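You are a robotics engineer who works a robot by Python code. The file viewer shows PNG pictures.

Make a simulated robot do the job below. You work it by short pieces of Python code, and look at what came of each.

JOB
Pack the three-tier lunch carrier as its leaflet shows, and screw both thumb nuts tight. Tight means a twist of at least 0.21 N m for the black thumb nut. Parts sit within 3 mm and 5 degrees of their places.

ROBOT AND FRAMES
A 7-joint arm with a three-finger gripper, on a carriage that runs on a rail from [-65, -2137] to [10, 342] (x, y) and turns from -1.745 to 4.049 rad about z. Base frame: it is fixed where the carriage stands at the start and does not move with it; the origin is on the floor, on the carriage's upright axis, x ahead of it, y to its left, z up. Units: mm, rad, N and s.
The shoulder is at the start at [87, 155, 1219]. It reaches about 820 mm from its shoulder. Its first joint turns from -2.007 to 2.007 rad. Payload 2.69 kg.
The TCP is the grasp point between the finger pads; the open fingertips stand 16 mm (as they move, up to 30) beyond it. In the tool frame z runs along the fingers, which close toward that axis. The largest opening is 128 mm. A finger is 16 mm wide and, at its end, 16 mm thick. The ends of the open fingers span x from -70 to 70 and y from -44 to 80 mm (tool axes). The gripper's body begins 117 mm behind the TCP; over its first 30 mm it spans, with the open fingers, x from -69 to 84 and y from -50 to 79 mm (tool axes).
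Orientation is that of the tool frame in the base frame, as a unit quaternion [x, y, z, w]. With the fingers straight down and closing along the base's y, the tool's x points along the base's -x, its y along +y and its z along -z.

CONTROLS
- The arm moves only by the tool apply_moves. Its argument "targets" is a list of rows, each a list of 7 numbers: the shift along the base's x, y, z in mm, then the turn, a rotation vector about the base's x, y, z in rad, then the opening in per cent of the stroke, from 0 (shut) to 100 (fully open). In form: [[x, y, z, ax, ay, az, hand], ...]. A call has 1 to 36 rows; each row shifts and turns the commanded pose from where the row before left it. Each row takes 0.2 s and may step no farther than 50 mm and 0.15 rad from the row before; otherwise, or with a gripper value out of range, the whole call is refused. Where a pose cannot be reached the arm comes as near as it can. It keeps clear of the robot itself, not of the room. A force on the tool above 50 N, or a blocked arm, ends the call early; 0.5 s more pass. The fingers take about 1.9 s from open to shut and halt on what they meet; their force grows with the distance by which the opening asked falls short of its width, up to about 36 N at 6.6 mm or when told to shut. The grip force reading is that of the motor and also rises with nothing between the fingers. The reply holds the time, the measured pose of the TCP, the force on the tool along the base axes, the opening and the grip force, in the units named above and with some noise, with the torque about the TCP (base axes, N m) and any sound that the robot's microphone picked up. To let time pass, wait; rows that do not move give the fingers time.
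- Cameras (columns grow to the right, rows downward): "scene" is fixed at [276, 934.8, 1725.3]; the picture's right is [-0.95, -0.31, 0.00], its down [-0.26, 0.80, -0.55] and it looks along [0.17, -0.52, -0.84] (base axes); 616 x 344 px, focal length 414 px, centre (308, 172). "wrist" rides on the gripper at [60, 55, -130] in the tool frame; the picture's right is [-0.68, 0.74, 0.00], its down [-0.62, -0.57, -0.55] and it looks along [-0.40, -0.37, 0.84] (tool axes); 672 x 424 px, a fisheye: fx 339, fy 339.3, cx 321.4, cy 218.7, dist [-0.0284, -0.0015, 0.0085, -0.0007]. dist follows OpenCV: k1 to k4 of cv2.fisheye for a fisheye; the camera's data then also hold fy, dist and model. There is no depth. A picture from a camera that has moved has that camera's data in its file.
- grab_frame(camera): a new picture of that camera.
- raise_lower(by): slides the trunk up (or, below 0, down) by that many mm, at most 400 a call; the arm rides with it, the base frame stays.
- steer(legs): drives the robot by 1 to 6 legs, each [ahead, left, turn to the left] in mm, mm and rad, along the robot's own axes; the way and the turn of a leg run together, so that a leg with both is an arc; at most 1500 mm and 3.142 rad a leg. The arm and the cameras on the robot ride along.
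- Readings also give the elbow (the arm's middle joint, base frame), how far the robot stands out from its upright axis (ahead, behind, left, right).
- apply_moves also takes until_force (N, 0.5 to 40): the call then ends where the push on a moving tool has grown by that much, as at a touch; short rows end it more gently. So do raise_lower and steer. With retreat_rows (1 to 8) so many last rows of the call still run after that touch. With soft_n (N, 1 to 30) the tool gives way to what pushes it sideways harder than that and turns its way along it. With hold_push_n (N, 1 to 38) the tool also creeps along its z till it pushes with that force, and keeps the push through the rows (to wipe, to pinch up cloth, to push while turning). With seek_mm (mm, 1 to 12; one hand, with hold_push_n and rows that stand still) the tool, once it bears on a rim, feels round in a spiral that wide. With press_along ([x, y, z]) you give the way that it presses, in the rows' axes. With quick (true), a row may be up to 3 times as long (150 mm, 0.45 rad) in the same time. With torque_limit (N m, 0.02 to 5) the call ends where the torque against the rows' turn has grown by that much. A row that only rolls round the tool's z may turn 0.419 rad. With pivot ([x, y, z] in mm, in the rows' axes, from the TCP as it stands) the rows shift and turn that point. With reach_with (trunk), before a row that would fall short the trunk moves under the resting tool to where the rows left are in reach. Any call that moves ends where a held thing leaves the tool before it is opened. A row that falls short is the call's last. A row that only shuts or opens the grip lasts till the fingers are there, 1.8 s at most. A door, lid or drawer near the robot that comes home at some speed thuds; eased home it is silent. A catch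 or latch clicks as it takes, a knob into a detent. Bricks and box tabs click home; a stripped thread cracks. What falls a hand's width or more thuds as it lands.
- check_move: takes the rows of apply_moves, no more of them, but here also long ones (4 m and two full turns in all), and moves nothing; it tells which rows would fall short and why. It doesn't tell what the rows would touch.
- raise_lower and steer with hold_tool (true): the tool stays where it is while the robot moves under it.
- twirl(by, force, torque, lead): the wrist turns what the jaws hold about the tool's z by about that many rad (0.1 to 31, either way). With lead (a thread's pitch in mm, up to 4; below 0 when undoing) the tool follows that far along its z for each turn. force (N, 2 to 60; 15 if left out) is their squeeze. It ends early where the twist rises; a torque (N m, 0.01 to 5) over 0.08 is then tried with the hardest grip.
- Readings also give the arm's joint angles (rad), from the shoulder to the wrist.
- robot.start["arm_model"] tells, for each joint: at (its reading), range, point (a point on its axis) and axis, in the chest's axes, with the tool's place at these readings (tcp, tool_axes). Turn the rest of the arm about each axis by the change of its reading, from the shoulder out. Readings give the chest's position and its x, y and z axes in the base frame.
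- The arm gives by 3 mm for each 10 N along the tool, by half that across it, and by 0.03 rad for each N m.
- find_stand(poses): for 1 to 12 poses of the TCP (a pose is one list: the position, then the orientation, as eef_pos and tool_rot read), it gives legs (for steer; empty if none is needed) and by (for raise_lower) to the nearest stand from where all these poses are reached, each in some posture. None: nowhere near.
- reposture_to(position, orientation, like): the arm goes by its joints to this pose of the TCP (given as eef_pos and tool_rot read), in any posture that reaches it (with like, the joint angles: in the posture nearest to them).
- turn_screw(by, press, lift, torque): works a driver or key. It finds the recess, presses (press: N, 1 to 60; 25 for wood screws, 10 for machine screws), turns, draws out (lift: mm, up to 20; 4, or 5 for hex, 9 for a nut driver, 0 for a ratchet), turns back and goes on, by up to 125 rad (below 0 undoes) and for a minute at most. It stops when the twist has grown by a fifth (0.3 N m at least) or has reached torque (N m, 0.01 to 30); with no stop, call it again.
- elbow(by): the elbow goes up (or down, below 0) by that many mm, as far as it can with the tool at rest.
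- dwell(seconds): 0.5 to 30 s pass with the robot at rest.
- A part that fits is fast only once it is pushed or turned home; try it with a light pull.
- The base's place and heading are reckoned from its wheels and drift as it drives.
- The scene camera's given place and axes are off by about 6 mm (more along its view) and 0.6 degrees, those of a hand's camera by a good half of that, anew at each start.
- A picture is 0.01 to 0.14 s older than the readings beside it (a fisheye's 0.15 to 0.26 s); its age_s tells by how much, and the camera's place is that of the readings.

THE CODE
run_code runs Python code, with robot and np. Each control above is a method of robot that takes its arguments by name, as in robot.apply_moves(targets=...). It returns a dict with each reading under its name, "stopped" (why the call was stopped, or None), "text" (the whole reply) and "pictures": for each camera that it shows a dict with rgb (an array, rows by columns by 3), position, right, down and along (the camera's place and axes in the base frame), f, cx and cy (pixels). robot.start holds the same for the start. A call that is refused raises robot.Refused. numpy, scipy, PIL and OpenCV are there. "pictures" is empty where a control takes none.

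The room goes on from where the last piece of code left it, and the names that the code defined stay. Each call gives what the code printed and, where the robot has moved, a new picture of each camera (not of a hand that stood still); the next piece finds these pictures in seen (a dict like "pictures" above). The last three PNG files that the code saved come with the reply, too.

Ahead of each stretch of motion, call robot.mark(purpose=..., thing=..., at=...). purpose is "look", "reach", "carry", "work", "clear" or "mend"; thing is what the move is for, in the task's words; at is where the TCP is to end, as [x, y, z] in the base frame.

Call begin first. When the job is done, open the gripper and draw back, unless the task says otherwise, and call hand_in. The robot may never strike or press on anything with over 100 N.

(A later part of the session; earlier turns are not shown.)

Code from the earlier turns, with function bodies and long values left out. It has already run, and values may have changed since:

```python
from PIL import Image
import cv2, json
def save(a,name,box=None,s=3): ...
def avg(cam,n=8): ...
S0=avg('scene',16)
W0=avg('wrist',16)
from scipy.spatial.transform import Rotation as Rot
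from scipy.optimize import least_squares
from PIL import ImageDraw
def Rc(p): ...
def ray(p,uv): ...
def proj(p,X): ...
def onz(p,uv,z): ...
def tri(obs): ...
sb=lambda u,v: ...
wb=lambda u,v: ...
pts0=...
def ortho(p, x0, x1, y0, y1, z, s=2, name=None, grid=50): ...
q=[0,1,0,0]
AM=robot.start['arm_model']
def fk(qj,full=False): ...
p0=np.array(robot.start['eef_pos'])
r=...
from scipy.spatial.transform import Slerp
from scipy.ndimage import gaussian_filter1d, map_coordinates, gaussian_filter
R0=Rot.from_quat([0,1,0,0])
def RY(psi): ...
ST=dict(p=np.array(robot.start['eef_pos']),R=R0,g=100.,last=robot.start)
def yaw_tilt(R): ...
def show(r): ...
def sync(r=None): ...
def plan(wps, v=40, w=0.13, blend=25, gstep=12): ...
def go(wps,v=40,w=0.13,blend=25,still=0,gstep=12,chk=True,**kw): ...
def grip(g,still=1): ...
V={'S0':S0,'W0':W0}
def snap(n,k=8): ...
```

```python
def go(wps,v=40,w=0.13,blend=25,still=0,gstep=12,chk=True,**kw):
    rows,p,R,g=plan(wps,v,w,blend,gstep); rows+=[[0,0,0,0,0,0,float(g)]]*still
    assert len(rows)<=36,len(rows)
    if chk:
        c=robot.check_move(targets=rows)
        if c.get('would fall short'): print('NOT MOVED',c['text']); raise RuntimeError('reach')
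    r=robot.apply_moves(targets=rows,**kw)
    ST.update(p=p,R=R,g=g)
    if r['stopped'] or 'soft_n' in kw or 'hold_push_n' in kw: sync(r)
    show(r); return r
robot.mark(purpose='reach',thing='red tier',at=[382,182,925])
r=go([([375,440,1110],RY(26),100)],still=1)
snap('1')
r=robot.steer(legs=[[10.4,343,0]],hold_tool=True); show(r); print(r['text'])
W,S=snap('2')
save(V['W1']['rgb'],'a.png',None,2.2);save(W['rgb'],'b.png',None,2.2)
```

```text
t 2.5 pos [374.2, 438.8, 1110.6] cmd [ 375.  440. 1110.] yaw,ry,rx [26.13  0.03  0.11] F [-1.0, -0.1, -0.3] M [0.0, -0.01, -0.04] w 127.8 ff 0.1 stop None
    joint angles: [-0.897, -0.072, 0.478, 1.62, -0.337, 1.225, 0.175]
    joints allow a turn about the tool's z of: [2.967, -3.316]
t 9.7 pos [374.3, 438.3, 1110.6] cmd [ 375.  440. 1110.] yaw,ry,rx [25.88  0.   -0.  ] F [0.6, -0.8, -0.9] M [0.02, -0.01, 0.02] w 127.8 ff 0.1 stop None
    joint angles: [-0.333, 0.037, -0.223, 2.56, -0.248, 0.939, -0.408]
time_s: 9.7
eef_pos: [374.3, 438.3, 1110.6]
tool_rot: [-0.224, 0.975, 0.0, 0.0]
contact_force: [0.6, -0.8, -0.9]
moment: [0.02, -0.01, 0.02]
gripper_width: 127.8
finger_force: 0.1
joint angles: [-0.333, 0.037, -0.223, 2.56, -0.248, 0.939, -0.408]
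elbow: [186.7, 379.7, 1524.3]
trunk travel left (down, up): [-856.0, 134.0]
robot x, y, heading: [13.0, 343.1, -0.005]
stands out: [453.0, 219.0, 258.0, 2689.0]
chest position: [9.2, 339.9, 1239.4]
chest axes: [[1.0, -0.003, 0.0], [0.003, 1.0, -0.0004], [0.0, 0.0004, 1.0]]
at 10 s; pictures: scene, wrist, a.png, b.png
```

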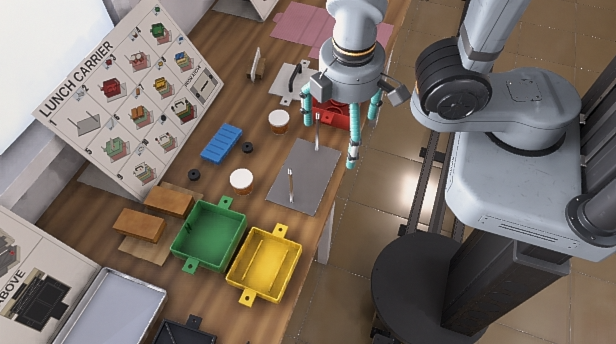

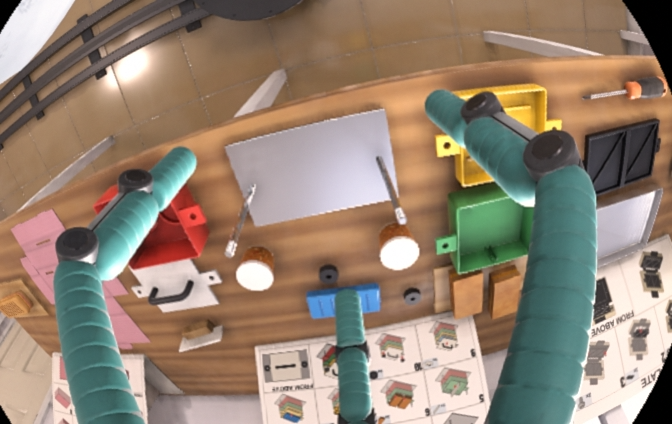

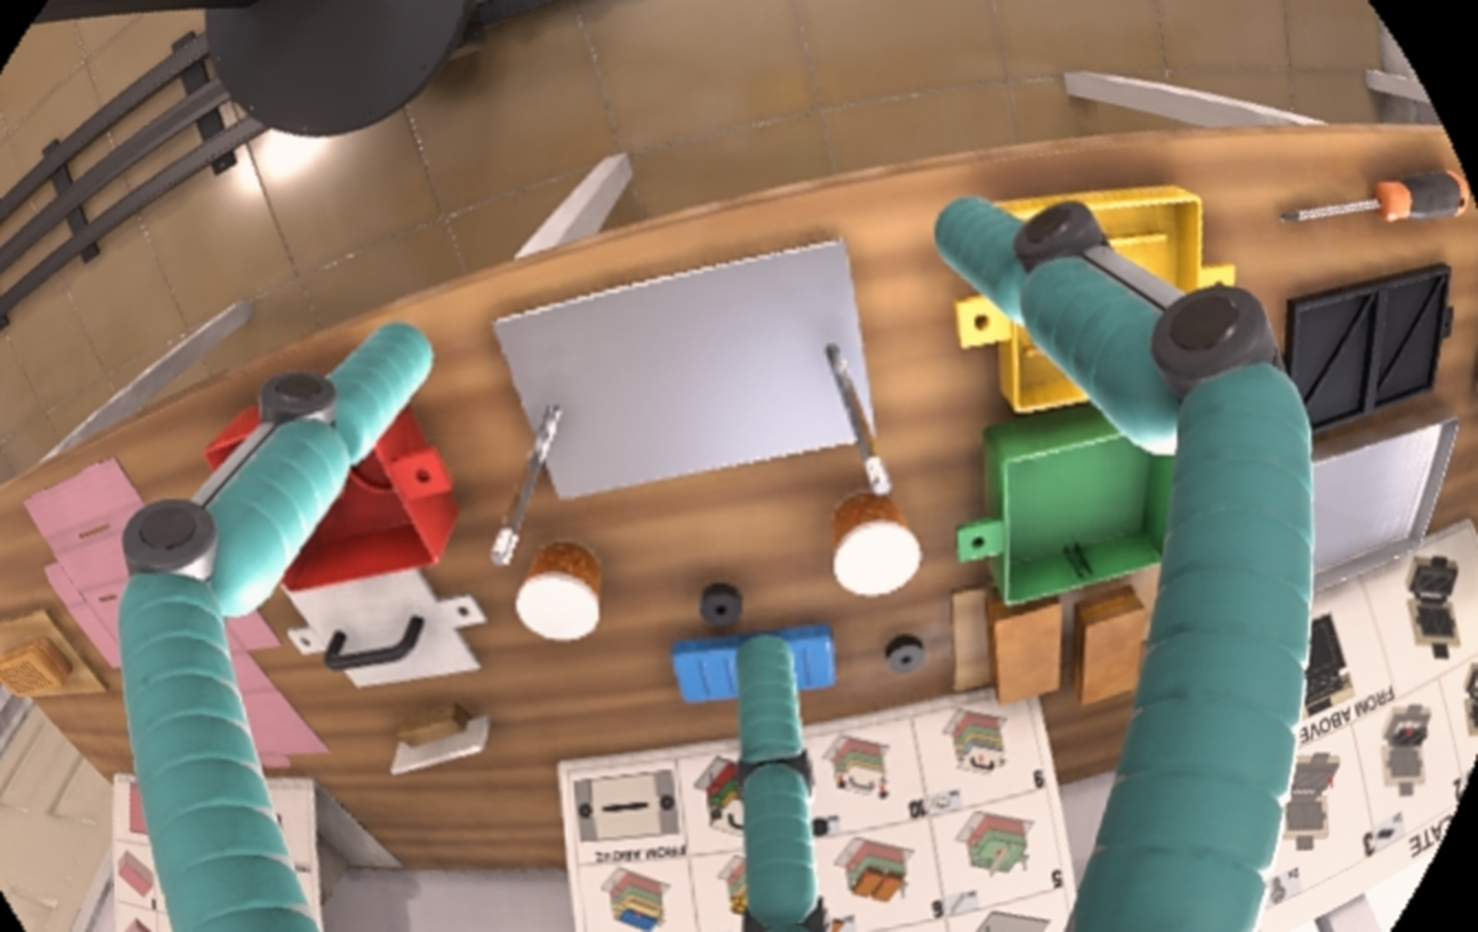

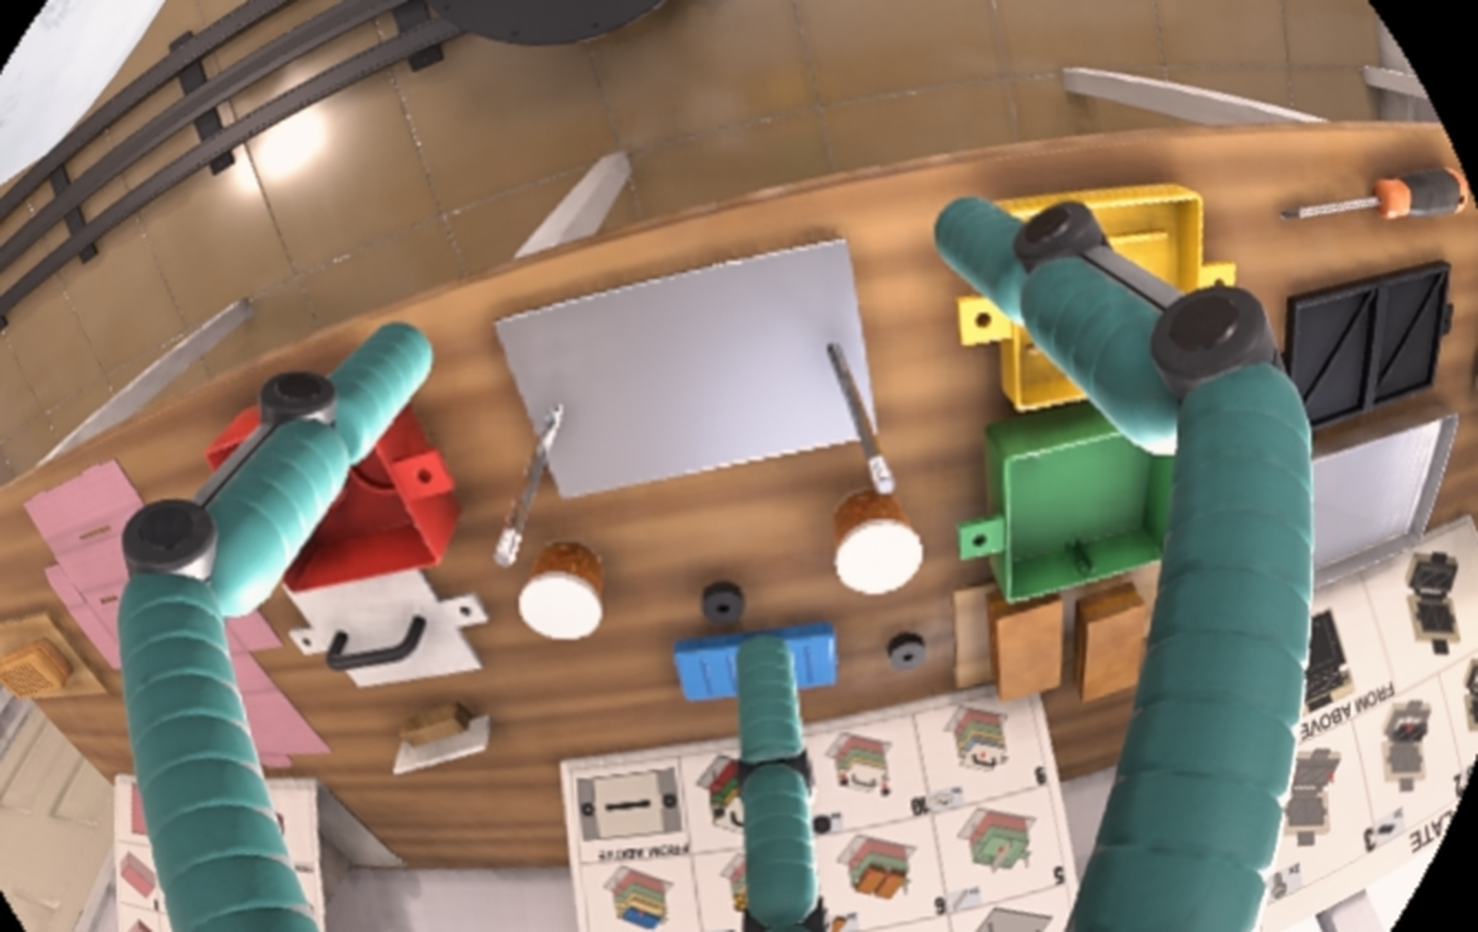

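```python
r=go([([376,250,1045],RY(26),70)],still=1)
W,S=snap('3'); save(W['rgb'],'a.png',None,2.2)
r=go([([381,182,975],RY(26),32)],still=1)
W,S=snap('4'); save(W['rgb'],'b.png',None,2.2); save(S['rgb'],'c.png',(240,0,440,160),6)
```

```text
t 11.9 pos [375.1, 246.9, 1046.3] cmd [ 376.  250. 1045.] yaw,ry,rx [26.13  0.05  0.22] F [0.1, -0.4, -0.1] M [0.0, -0.01, 0.0] w 89.5 ff 0.0 stop None
    joint angles: [-0.585, 1.382, 0.241, 2.368, -0.155, 0.621, -1.419]
    joints allow a turn about the tool's z of: [4.363, -1.745]
t 13.4 pos [379.9, 180.2, 975.2] cmd [381. 182. 975.] yaw,ry,rx [26.13  0.2  -0.16] F [0.1, -0.8, 0.6] M [0.02, 0.0, -0.03] w 40.6 ff 0.1 stop None
    joint angles: [-0.471, 1.401, 0.548, 2.279, -0.103, 0.361, -1.468]
    joints allow a turn about the tool's z of: [4.538, -1.571]
at 13 s; pictures: scene, wrist, a.png, b.png, c.png
```

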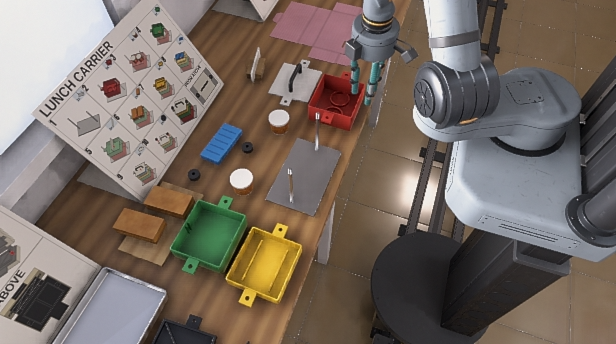

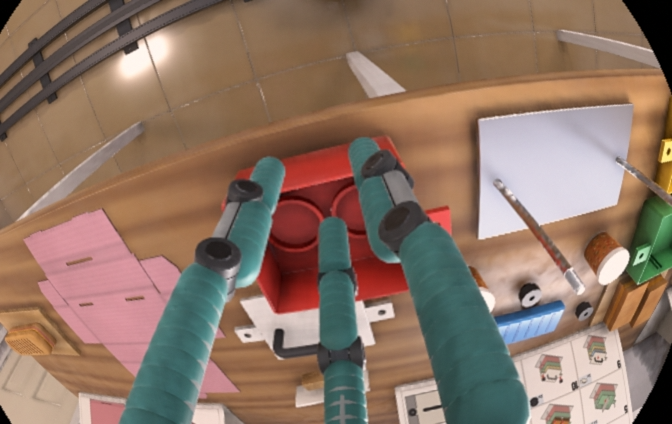

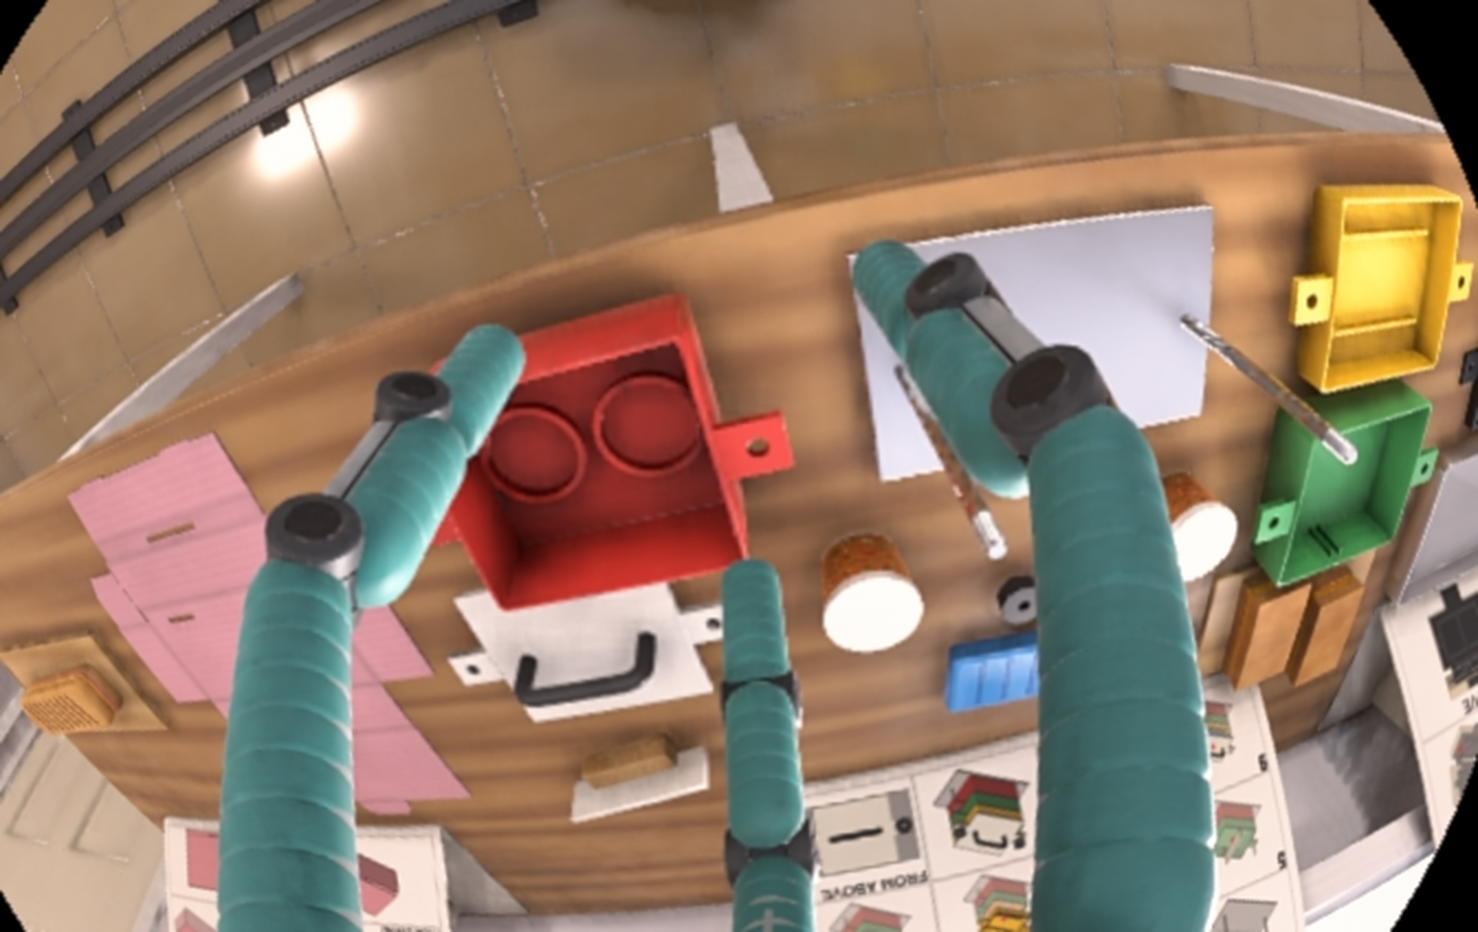

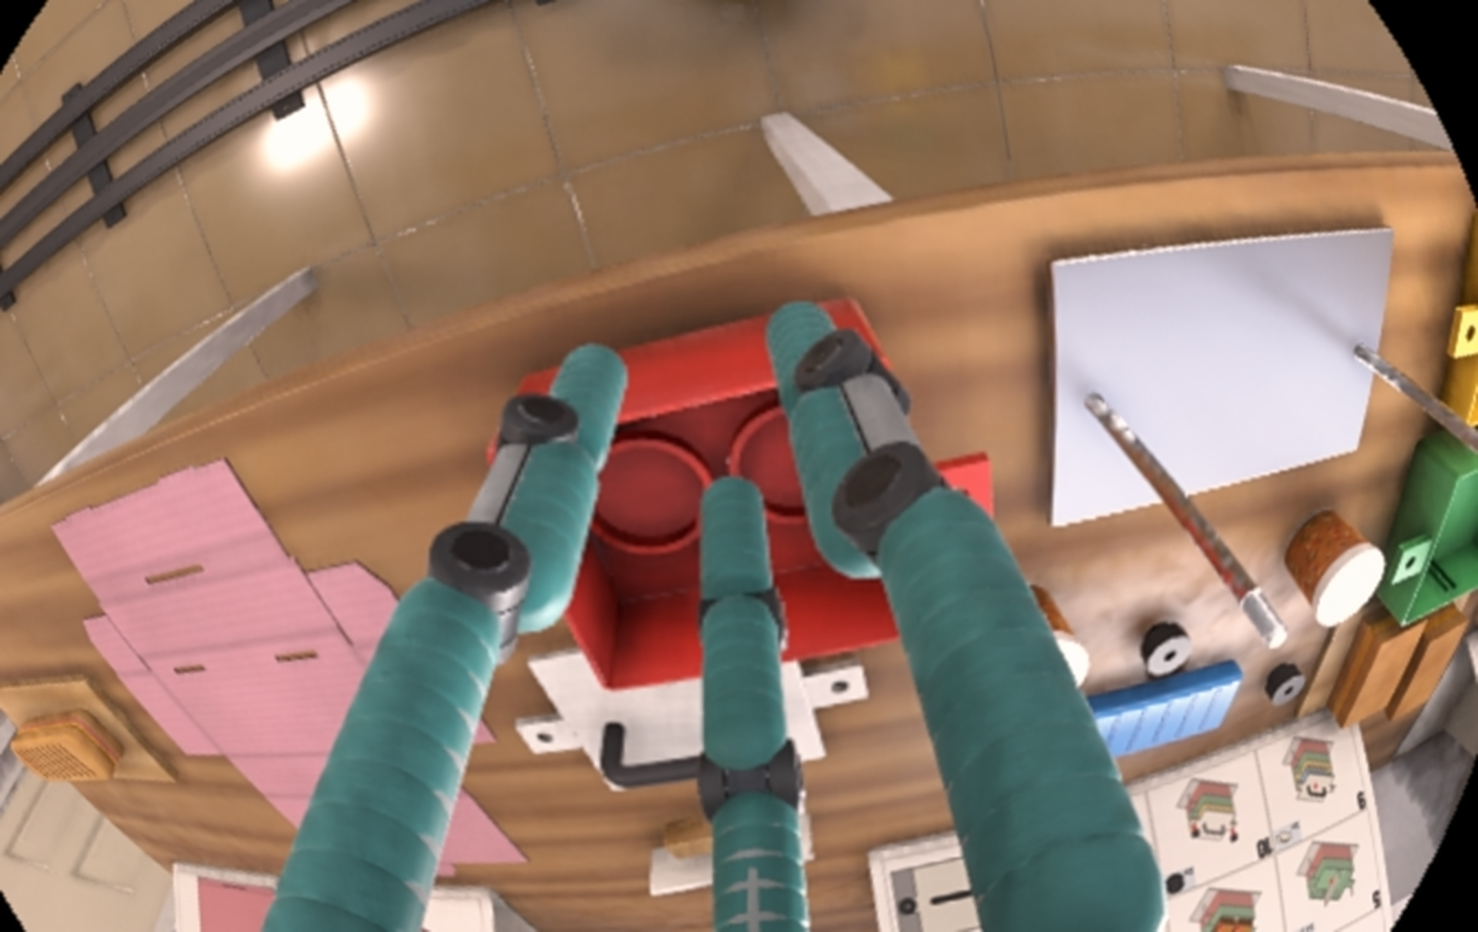

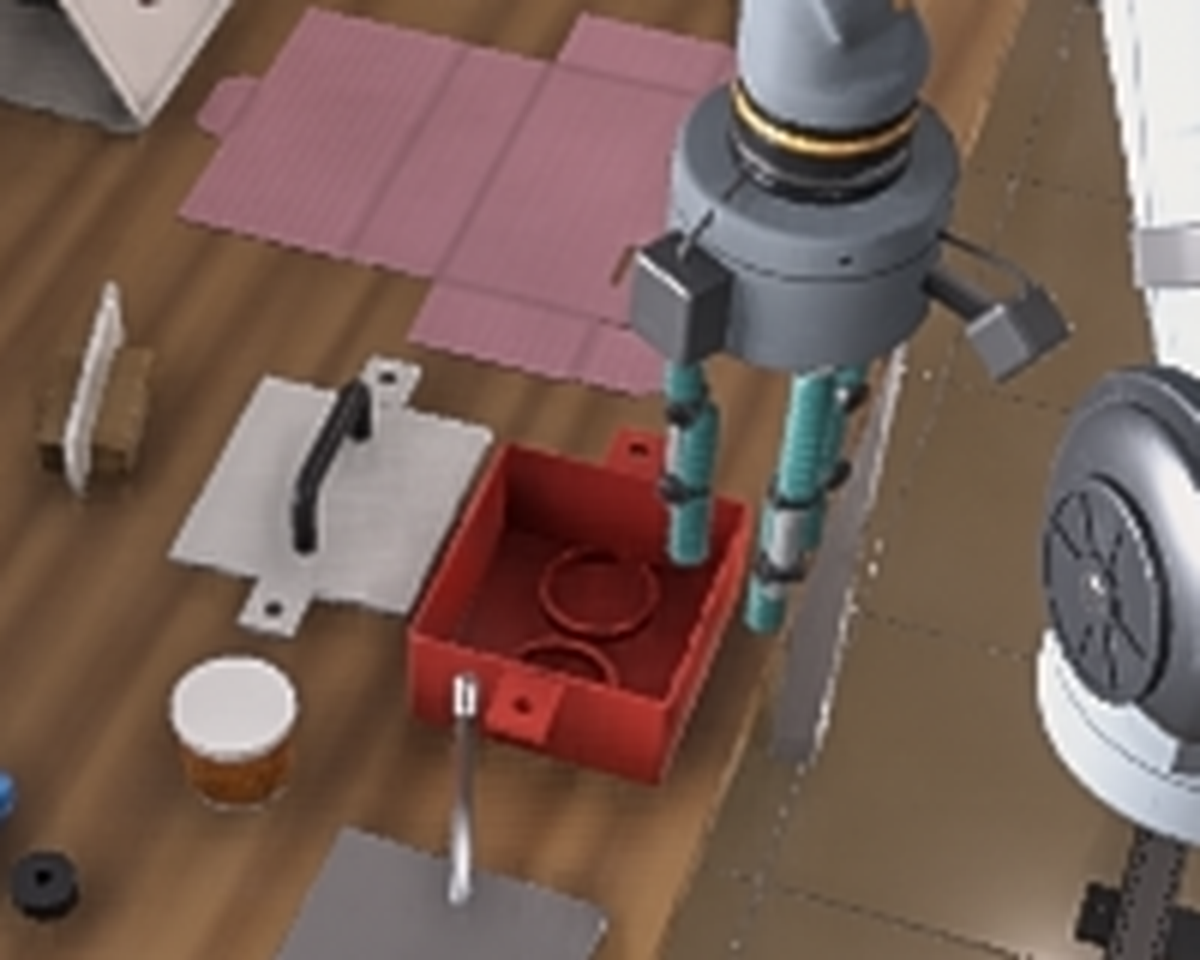

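```python
def gray(p): return np.asarray(p['rgb'],np.float32).max(2)
def blob(p,uv,r=6):
    g=gray(p);u,v=uv
    for it in range(4):
        xs=np.arange(-r,r+.01,.25);X,Y=np.meshgrid(xs,xs);m=np.hypot(X,Y)<=r
        I=map_coordinates(g,[Y+v,X+u],order=1)
        ring=np.median(I[m&(np.hypot(X,Y)>r*0.8)]);lo=I[np.hypot(X,Y)<r*0.6].min()
        w=np.clip((ring-I)/(ring-lo)-0.25,0,0.3)*m
        n,lab=cv2.connectedComponents((w>0).astype(np.uint8));c=lab[len(xs)//2,len(xs)//2]
        if c: w=w*(lab==c)
        u+=(w*X).sum()/w.sum();v+=(w*Y).sum()/w.sum()
    return np.array([u,v])
def corner(p,uv,r=3,ch=2):
    c=np.float32([[uv]]);cv2.cornerSubPix(np.ascontiguousarray(p['rgb'][...,ch],dtype=np.float32),c,(r,r),(-1,-1),(3,30,0.01))
    return c[0,0].astype(float) if np.linalg.norm(c[0,0]-uv)<1.5 else np.array(uv)
k22=lambda u,v:np.array([u/2.2-.5,v/2.2-.5])
raw={'W2':{'pl_near-':(496,322),'pl_near+':(846,239),'pl_far-':(561,497),'pl_far+':(877,438),'rod-b':(556,411),'rod+b':(833,347),'rod-t':(505,557),'rod+t':(884,486),'cup1':(561,606),'cup2':(879,557),'nut1':(723,608),'nut2':(907,656),'year-':(983,320),'gear-':(980,540),'rear+':(424,476),'lid+':(465,610),'lid-':(308,640),'pkA':(117,460),'pkB':(330,752)},
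'W3':{'pl_near+':(1213,206),'pl_far+':(1200,414),'pl_far-':(880,481),'rod+b':(1186,321),'rod-t':(996,549),'rod+t':(1349,456),'cup1':(873,612),'nut1':(1024,605),'year-':(1312,301),'year+':(1461,282),'gear-':(1274,522),'gear+':(1424,467),'rear+':(758,447),'lid+':(713,624),'lid-':(473,669),'pkA':(213,433),'pkB':(469,796)},
'W4':{'pl_near-':(1053,263),'pl_near+':(1392,229),'pl_far+':(1358,449),'pl_far-':(1052,526),'rod-b':(1094,403),'rod+b':(1361,352),'rod-t':(1275,634),'cup2':(1349,585),'nut1':(1170,655),'nut2':(1289,689),'gear-':(1411,563),'lid+':(840,686),'lid-':(544,737),'pkA':(225,459),'pkB':(527,861)}}
OB=[]
for v in raw:
    for k,uv in raw[v].items(): OB.append([v,k,k22(*uv)])
names={o[1] for o in OB}|{'rear-'}
for k,(a,b) in pts0.items():
    if k in names: OB+=[['S0',k,np.array(sb(*a))],['W0',k,np.array(wb(*b))]]
for k,a in {'pl_far-':(789,431),'year+':(589,1073),'gear+':(360,945),'rear+':(908,350),'pkB':(679,23)}.items(): OB.append(['S0',k,np.array(sb(*a))])
OB.append(['W0','pkB',np.array(wb(283,871))])
for o in OB:
    v,k,uv=o
    if k[1:4]=='ear' or k[:3] in('lid','nut'):
        n=blob(V[v],uv,7 if (k=='rear+' and v[0]=='W') else 5 if v in('W2','W3','W4') and k[0]!='n' else 3.2)
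        if np.linalg.norm(n-uv)<1.2:o[2]=n
    elif k[:2] in('pl','pk'): o[2]=corner(V[v],uv)
def corr(p,c):
    q=dict(p);R=Rc(p);U,_,Vt=np.linalg.svd(R);R=U@Vt
    q['position']=p['position']+R@c[:3];R=R@Rot.from_rotvec(np.radians(c[3:6])).as_matrix()
    q['right'],q['down'],q['along']=R.T;return q
def shift(p,d):
    q=dict(p);Rz=Rot.from_euler('z',d[2],degrees=True).as_matrix();c=np.array([375,440,0])
    q['position']=Rz@(p['position']-c)+c+[d[0],d[1],0]
    for k in('right','down','along'):q[k]=Rz@p[k]
    return q
def bundle():
    global CW,CS,PT,DV
    nm=sorted({o[1] for o in OB});vs=sorted({o[0] for o in OB if o[0][0]=='W'})
    X0=np.array([tri([(V[o[0]],o[2]) for o in OB if o[1]==k])[0] for k in nm])
    def un(x): return x[:6],x[6:12],x[12:15],dict(zip(vs,x[15:15+6*len(vs)].reshape(-1,6))),dict(zip(nm,x[15+6*len(vs):].reshape(-1,3)))
    def f(x):
        cw,cs,dr,dv,X=un(x);cam={'S0':corr(S0,cs)}
        for v in vs:
            cam[v]=corr(corr(V[v],cw),dv[v])
            if v in('W0','W1'):cam[v]=shift(cam[v],dr)
        r=[(proj(cam[v],X[k])-uv)/(0.8 if k[:3] in('rod','cup') else 0.35) for v,k,uv in OB]
        r+=[cw/[3,3,4,.4,.4,.4],cs/[6,6,10,.6,.6,.6],dr/[1,1,.2]]+[dv[v]/[.2,.2,.2,.05,.05,.05] for v in vs]
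        z=np.array([X[k][2] for k in('pl_near-','pl_near+','pl_far-','pl_far+','rod-b','rod+b')]);r.append((z-z.mean())/.2)
        r.append(np.array([X[a+'+'][2]-X[a+'-'][2] for a in('year','gear','rear','lid')]+[X['pkA'][2]-X['pkB'][2]])/.2)
        r+=[(X['rod'+s+'t']-X['rod'+s+'b'])[:2]/.3 for s in '+-'];r.append([(X['rod+t'][2]-X['rod-t'][2])/.2])
        d=np.array([np.linalg.norm(X[a+'+']-X[a+'-']) for a in('year','gear','rear','lid')]+[np.linalg.norm(X['rod+t']-X['rod-t'])]);r.append((d-d.mean())/.2)
        return np.concatenate(r)
    s=least_squares(f,np.r_[np.zeros(15+6*len(vs)),X0.ravel()],loss='soft_l1')
    CW,CS,dr,DV,PT=un(s.x);sd=np.sqrt(np.diag(np.linalg.inv(s.jac.T@s.jac)))
    print('CW',CW,sd[:6],'CS',CS,'drift',dr,'rms',np.sqrt(np.mean(s.fun**2)));print(DV)
    for k,e in un(sd)[4].items():print(k,PT[k],e)
    for i,o in enumerate(OB):
        if np.abs(s.fun[2*i:2*i+2]).max()>2:print('res',o,s.fun[2*i:2*i+2])
bundle()
print(np.linalg.norm(PT['rod+t']-PT['rod-t']))
for v in('W0','W1','W2','W3','W4'):
    p=V[v];print(v,p['Rt'].inv().apply(p['position']-p['tcp']),(p['Rt'].inv()*Rot.from_matrix(Rc(p))).as_rotvec(degrees=True))
print([robot.grab_frame(camera='wrist')['pictures']['wrist']['position'] for i in range(3)])
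```

```text
CW [ 3.64 -0.51 -1.58  0.3  -0.01  0.11] [2.9  2.56 3.82 0.12 0.1  0.12] CS [-6.59 -2.11 17.75  0.19 -0.07 -0.27] drift [ 0.43 -0.39  0.08] rms 0.6370032953426308
{'W0': array([-0.  ,  0.02,  0.01, -0.01,  0.  , -0.  ]), 'W2': array([ 0.  ,  0.02, -0.04, -0.01, -0.03,  0.01]), 'W3': array([-0.03, -0.02, -0.08, -0.01,  0.01, -0.02]), 'W4': array([ 0.04, -0.02,  0.12,  0.03,  0.01,  0.01])}
cup1 [577.39 280.56 892.01] [3.   2.99 4.37]
cup2 [595.64 482.22 892.6 ] [2.65 2.87 4.14]
gear+ [612.88 710.97 888.7 ] [2.43 2.75 3.98]
gear- [607.11 547.61 888.72] [2.38 2.75 3.98]
lid+ [594.1  187.96 854.73] [2.72 2.95 4.1 ]
lid- [593.04  24.41 854.74] [2.87 3.13 4.1 ]
nut1 [630.41 373.88 867.41] [2.49 2.85 4.01]
nut2 [721.82 491.51 867.47] [2.52 2.85 4.08]
pkA [381.99 -58.3  850.31] [2.9  3.49 4.42]
pkB [740.61 -64.52 850.32] [3.55 3.58 4.42]
pl_far+ [533.41 498.17 857.3 ] [2.39 2.78 3.92]
pl_far- [520.38 300.42 857.42] [2.47 2.85 3.92]
pl_near+ [410.28 505.26 857.28] [2.38 2.76 3.91]
pl_near- [398.91 307.6  857.32] [2.46 2.84 3.92]
rear+ [457.66 247.57 902.54] [2.58 2.88 4.03]
rear- [451.54  84.2  902.54] [2.85 3.04 4.03]
rod+b [471.39 484.83 857.36] [2.41 2.77 3.92]
rod+t [471.44 484.77 994.92] [2.41 2.76 3.89]
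rod-b [462.1  321.52 857.36] [2.48 2.84 3.92]
rod-t [462.08 321.54 994.93] [2.48 2.83 3.88]
year+ [478.28 731.58 875.02] [2.4  2.7  3.95]
year- [467.47 568.46 875.02] [2.36 2.7  3.95]
res ['W2', 'lid-', array([139.5 , 290.41])] [-0.77  2.85]
res ['W2', 'pkA', array([ 52.68, 208.59])] [-3.09 -0.53]
res ['W4', 'lid-', array([247.17, 335.15])] [ 2.03 -0.66]
res ['S0', 'pl_near-', array([341.53, 152.38])] [-0.9  -3.21]
res ['W0', 'rod+t', array([489.25, 295.  ])] [2.01 0.93]
163.49652130281189
W0 [  59.39   53.72 -129.4 ] [-16.85 -38.32 128.12]
W1 [  60.05   52.56 -128.52] [-16.87 -38.33 128.01]
W2 [  59.44   52.51 -128.4 ] [-16.81 -38.25 127.98]
W3 [  59.81   52.5  -128.85] [-16.82 -38.1  128.14]
W4 [  61.35   53.74 -128.89] [-16.8 -38.3 128. ]
[array([ 301.6,  201.8, 1104.3]), array([ 301.6,  201.8, 1104.3]), array([ 301.6,  201.8, 1104.3])]
at 13 s; pictures: none, as the robot has not moved
```

```python
def teal(p):
    a=np.asarray(p['rgb'],float);R,G,B=a[...,0],a[...,1],a[...,2]
    return (np.minimum(G,B)-R)
def edge_search(img,uv,n,rng=4,sig=0.6,pol=0,prior=None):
    # img HxWxC ; returns offset of the strongest edge along n and its strength
    ts=np.arange(-rng-1,rng+1.01,.2);Pp=uv[:,None,:]+ts[None,:,None]*n[:,None,:]
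    if img.ndim==2: img=img[...,None]
    I=np.stack([map_coordinates(img[...,c],[Pp[...,1],Pp[...,0]],order=1,mode='nearest') for c in range(img.shape[2])],-1)
    D=gaussian_filter1d(I,sig/.2,axis=1,order=1,mode='nearest')/.2
    g=np.linalg.norm(D,axis=2) if pol==0 else pol*D.sum(2)
    g[:,:5]=0;g[:,-5:]=0
    i=(g*(1 if prior is None else np.exp(-ts**2/2/prior**2))).argmax(1);k=np.arange(len(i))
    i=np.clip(i,1,len(ts)-2)
    for _ in range(4): i=np.clip(i+(g[k,i+1]>g[k,i])*1-(g[k,i-1]>g[k,i])*1,1,len(ts)-2)
    a,b,c=g[k,i-1],g[k,i],g[k,i+1];off=ts[i]+.2*np.clip(.5*(a-c)/(a-2*b+c-1e-9),-1,1)
    return off,b*(np.abs(ts[i])<rng-.1)
U_,_,Vt_=np.linalg.svd(Rc(W0));RTC=W0['Rt'].inv()*Rot.from_matrix(U_@Vt_);PTC=W0['Rt'].inv().apply(W0['position']-W0['tcp'])
RTC=R0.inv()*Rot.from_matrix(U_@Vt_);PTC=R0.inv().apply(W0['position']-W0['tcp']);print(PTC,RTC.as_rotvec(degrees=True))
pp=ST['last']['pictures']
if 'wrist' in pp:
    Rt=Rot.from_quat(ST['last']['tool_rot']);print('reply',Rt.inv().apply(pp['wrist']['position']-np.array(ST['last']['eef_pos'])),(Rt.inv()*Rot.from_matrix(Rc(pp['wrist']))).as_rotvec(degrees=True))
def toolcam(p,c):
    q=dict(p);q['position']=PTC;q['right'],q['down'],q['along']=RTC.as_matrix().T;return corr(q,c)
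FA=np.radians([90,-30,210])
def fsil(cam,r,tz,rad):
    out=[];ins=[]
    for a in FA:
        c=np.array([r*np.cos(a),r*np.sin(a),tz-rad]);d=c-cam['position'];h=np.array([d[0],d[1],0]);L=np.linalg.norm(h);h/=L;s=np.array([-h[1],h[0],0])
        for sg in(-1,1):
            for dz in np.arange(0,11,1.): o=c-[0,0,dz];out.append(o+rad*(sg*s*np.sqrt(1-(rad/L)**2)-h*rad/L));ins.append(o)
        dn=d/np.linalg.norm(d);e=np.cross(s,dn);e*=np.sign(e[2])
        for t in np.linspace(.3,np.pi-.3,11): out.append(c+rad*(np.cos(t)*s+np.sin(t)*e));ins.append(c)
    uv=proj(cam,np.array(out));n=uv-proj(cam,np.array(ins));return uv,n/np.linalg.norm(n,axis=1)[:,None]
x=np.array([0,0,0,28,29,8.,0]);vs=['W2','W3','W4']
def mk(x):
    c=np.r_[x[:3],CW[3:]];return [fsil(toolcam(V[v],c),V[v]['w']/2+8+x[6],tz,x[5]) for v,tz in zip(vs,[16,x[3],x[4]])]
for rng in(10,6,4,3):
    M=mk(x);E=[edge_search(teal(V[v]),uv,n,rng,pol=-1) for v,(uv,n) in zip(vs,M)]
    f=lambda x:np.concatenate([(((uv2-uv)*n).sum(1)-o)[s>4] for (uv2,_),(uv,n),(o,s) in zip(mk(x),M,E)]+[[x[6]*2]])
    s=least_squares(f,x,loss='soft_l1',f_scale=.5);x=s.x;print(x,np.sqrt(np.mean(s.fun**2)),len(s.fun),toolcam(W0,np.r_[x[:3],CW[3:]])['position'])
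def overlay(p,uvs,name,box=None,s=3,cols=((0,255,255),(255,0,255),(255,255,0),(0,0,255))):
    box=box or (0,0,p['rgb'].shape[1],p['rgb'].shape[0])
    im=Image.fromarray(np.clip(p['rgb'],0,255).astype(np.uint8)).crop(box);im=im.resize((int(im.width*s),int(im.height*s)),Image.LANCZOS);d=ImageDraw.Draw(im)
    for i,uv in enumerate(uvs):
        for u,v in np.reshape(uv,(-1,2)):
            a,b=(u+.5-box[0])*s,(v+.5-box[1])*s;d.rectangle([a-1,b-1,a,b],fill=cols[i%len(cols)])
    im.save(name)
overlay(V['W4'],[mk(x)[2][0]],'a.png',(220,110,420,300),5)
overlay(V['W2'],[mk(x)[0][0]],'b.png',(130,70,500,350),4)
xf=x
```

```text
[  59.5   53.6 -129.4] [-16.88 -38.29 128.01]
[ 0.51  1.42 -5.69 26.29 29.93  8.01  0.25] 2.0025235062717766 283 [  60.58   55.28 -134.94]
[ 0.53  1.51 -5.44 26.13 29.82  7.98  0.08] 1.2454962412542718 274 [  60.42   55.15 -134.78]
[ 0.54  1.5  -5.39 26.18 29.87  7.96  0.07] 0.7049778681220958 263 [  60.4    55.15 -134.73]
[ 0.53  1.46 -5.34 26.27 29.96  7.96  0.09] 0.5874609135702231 263 [  60.41   55.15 -134.66]
at 13 s; pictures: a.png, b.png
```

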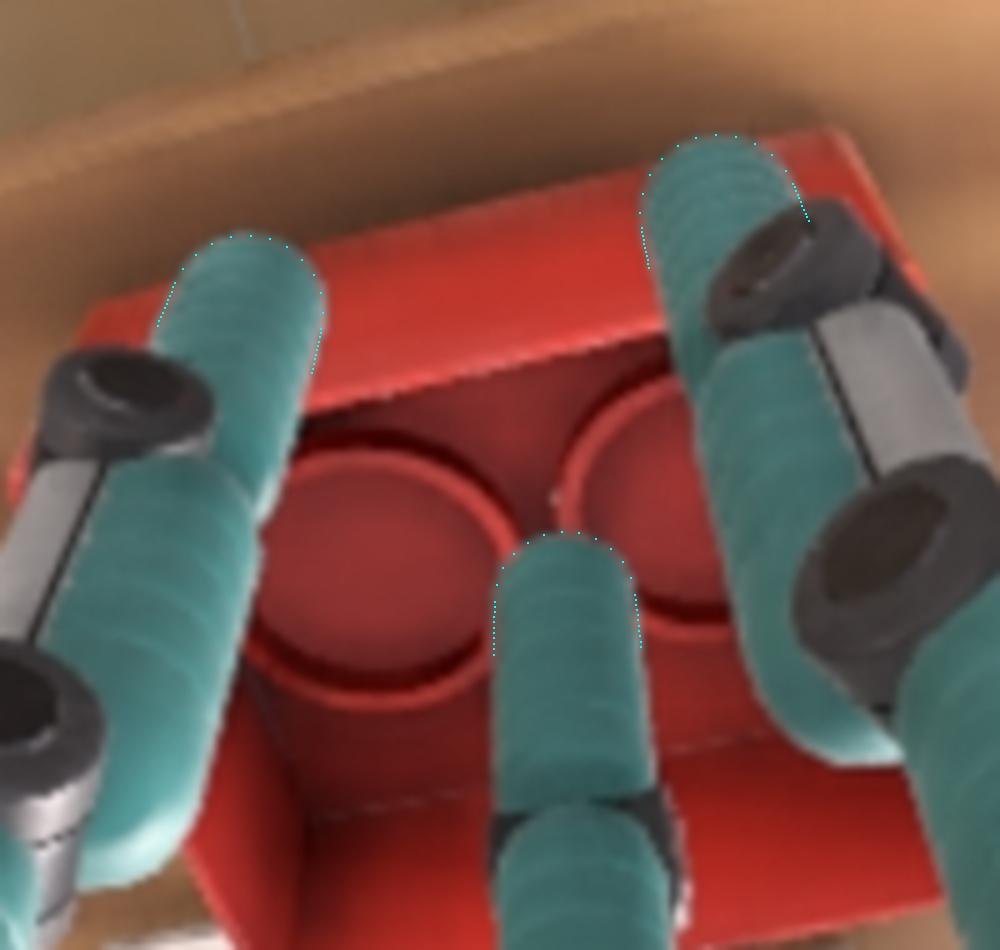

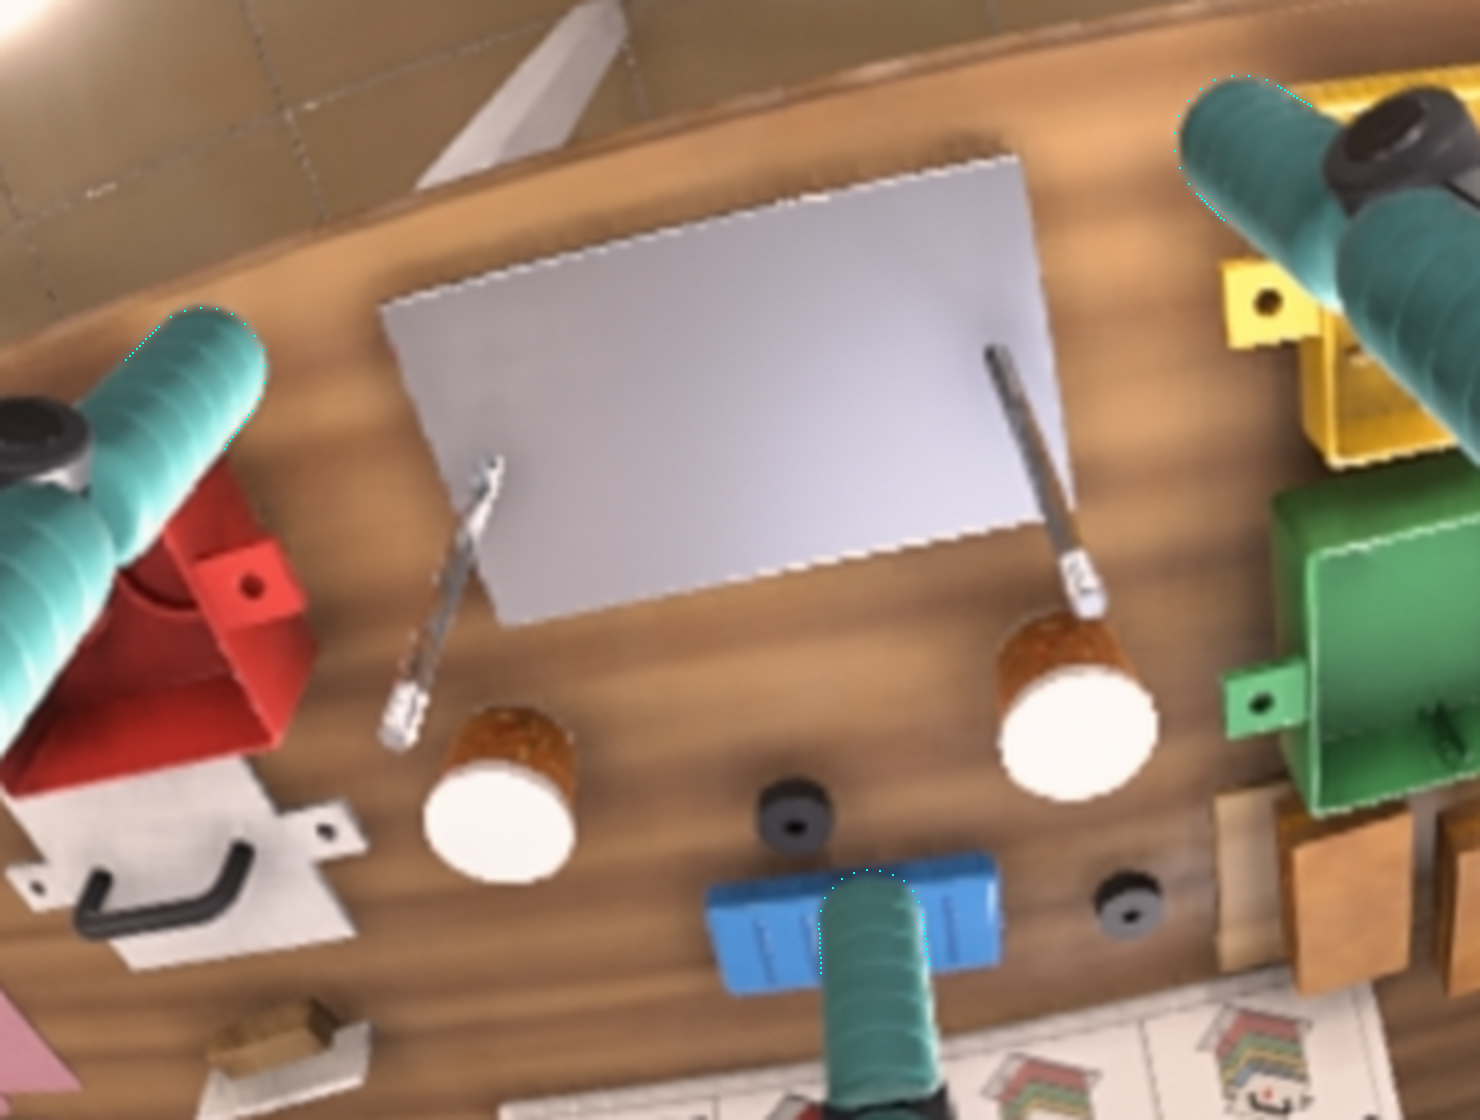

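```python
PCAM=np.array([60.4,55.15,-133.])
CT=RTC.inv().apply(PCAM-PTC);print(CT)
def bundle(verbose=True):
    global CW,CS,PT,DV
    nm=sorted({o[1] for o in OB});vs=sorted({o[0] for o in OB if o[0][0]=='W'})
    X0=np.array([tri([(V[o[0]],o[2]) for o in OB if o[1]==k])[0] for k in nm])
    def un(x): return x[:6],x[6:12],x[12:15],dict(zip(vs,x[15:15+6*len(vs)].reshape(-1,6))),dict(zip(nm,x[15+6*len(vs):].reshape(-1,3)))
    def f(x):
        cw,cs,dr,dv,X=un(x);cam={'S0':corr(S0,cs)}
        for v in vs:
            cam[v]=corr(corr(V[v],cw),dv[v])
            if v in('W0','W1'):cam[v]=shift(cam[v],dr)
        r=[(proj(cam[v],X[k])-uv)/(0.8 if k[:3] in('rod','cup') else 0.35) for v,k,uv in OB]
        r+=[(cw-np.r_[CT,0,0,0])/[.05,.05,.05,.4,.4,.4],cs/[6,6,15,.6,.6,.6],dr/[1,1,.2]]+[dv[v]/[.3,.3,.3,.05,.05,.05] for v in vs]
        z=np.array([X[k][2] for k in('pl_near-','pl_near+','pl_far-','pl_far+','rod-b','rod+b')]);r.append((z-z.mean())/.2)
        r.append(np.array([X[a+'+'][2]-X[a+'-'][2] for a in('year','gear','rear','lid')]+[X['pkA'][2]-X['pkB'][2]])/.2)
        r+=[(X['rod'+s+'t']-X['rod'+s+'b'])[:2]/.3 for s in '+-'];r.append([(X['rod+t'][2]-X['rod-t'][2])/.2])
        d=np.array([np.linalg.norm(X[a+'+']-X[a+'-']) for a in('year','gear','rear','lid')]+[np.linalg.norm(X['rod+t']-X['rod-t'])]);r.append((d-d.mean())/.2)
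        return np.concatenate(r)
    s=least_squares(f,np.r_[np.zeros(15+6*len(vs)),X0.ravel()],loss='soft_l1')
    CW,CS,dr,DV,PT=un(s.x);sd=np.sqrt(np.diag(np.linalg.inv(s.jac.T@s.jac)))
    print('CW',CW,sd[:6],'CS',CS,'drift',dr,'rms',np.sqrt(np.mean(s.fun**2)));print(DV)
    if verbose:
        for k,e in un(sd)[4].items():print(k,PT[k],e)
bundle()
def C(v): return corr(V[v],CS) if v[0]=='S' else corr(corr(V[v],CW),DV.get(v,np.zeros(6)))
def toolpose(v):
    p=V[v];U,_,Vt=np.linalg.svd(Rc(p));Rt=Rot.from_matrix(U@Vt)*RTC.inv();return p['position']-Rt.apply(PTC),Rt
ortho(C('W3'),370,640,50,330,902.5-1.5,4,'a.png',10)
ortho(C('W2'),500,840,420,760,887,3.5,'b.png',10)
ortho(C('S0'),380,840,420,780,875,3,'c.png',10);
```

```text
[ 0.54  0.55 -3.95]
CW [ 0.54  0.55 -3.95  0.26  0.01  0.13] [0.05 0.05 0.05 0.11 0.1  0.13] CS [-4.88 -4.73 16.27  0.22 -0.07 -0.25] drift [ 1.   -0.75  0.07] rms 0.6336194746567286
{'W0': array([ 0.  ,  0.08,  0.04, -0.01,  0.  ,  0.  ]), 'W2': array([ 0.05,  0.02, -0.13, -0.01, -0.02,  0.01]), 'W3': array([-0.05, -0.05, -0.14, -0.01,  0.01, -0.02]), 'W4': array([ 0.04, -0.06,  0.28,  0.03,  0.01,  0.01])}
cup1 [576.53 277.72 894.47] [1.92 1.16 2.11]
cup2 [594.82 479.58 895.07] [1.65 1.23 1.62]
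gear+ [612.07 708.57 891.21] [1.63 1.37 1.15]
gear- [606.29 545.05 891.23] [1.31 1.09 1.13]
lid+ [593.23 185.06 857.18] [1.3  0.95 1.38]
lid- [592.15  21.35 857.19] [1.4  1.16 1.38]
nut1 [629.61 371.14 869.89] [1.25 1.01 1.21]
nut2 [721.09 488.88 870.02] [1.58 1.27 1.4 ]
pkA [380.87 -61.08 852.89] [1.01 2.06 2.08]
pkB [739.78 -67.56 852.9 ] [2.48 2.09 2.07]
pl_far+ [532.57 495.57 859.67] [1.19 1.08 0.93]
pl_far- [519.5  297.63 859.79] [1.02 0.81 0.93]
pl_near+ [409.3  502.66 859.65] [0.97 0.85 0.91]
pl_near- [397.9  304.81 859.69] [0.77 0.67 0.92]
rear+ [456.68 244.69 904.92] [0.87 0.68 1.25]
rear- [450.51  81.15 904.92] [1.26 0.9  1.26]
rod+b [470.44 482.21 859.72] [1.05 0.86 0.93]
rod+t [470.49 482.14 997.38] [1.04 0.83 0.74]
rod-b [461.12 318.74 859.73] [0.84 0.71 0.93]
rod-t [461.09 318.75 997.38] [0.82 0.67 0.73]
year+ [477.38 729.23 877.43] [1.51 1.26 1.07]
year- [466.52 565.94 877.43] [1.16 0.94 1.07]
at 13 s; pictures: a.png, b.png, c.png
```

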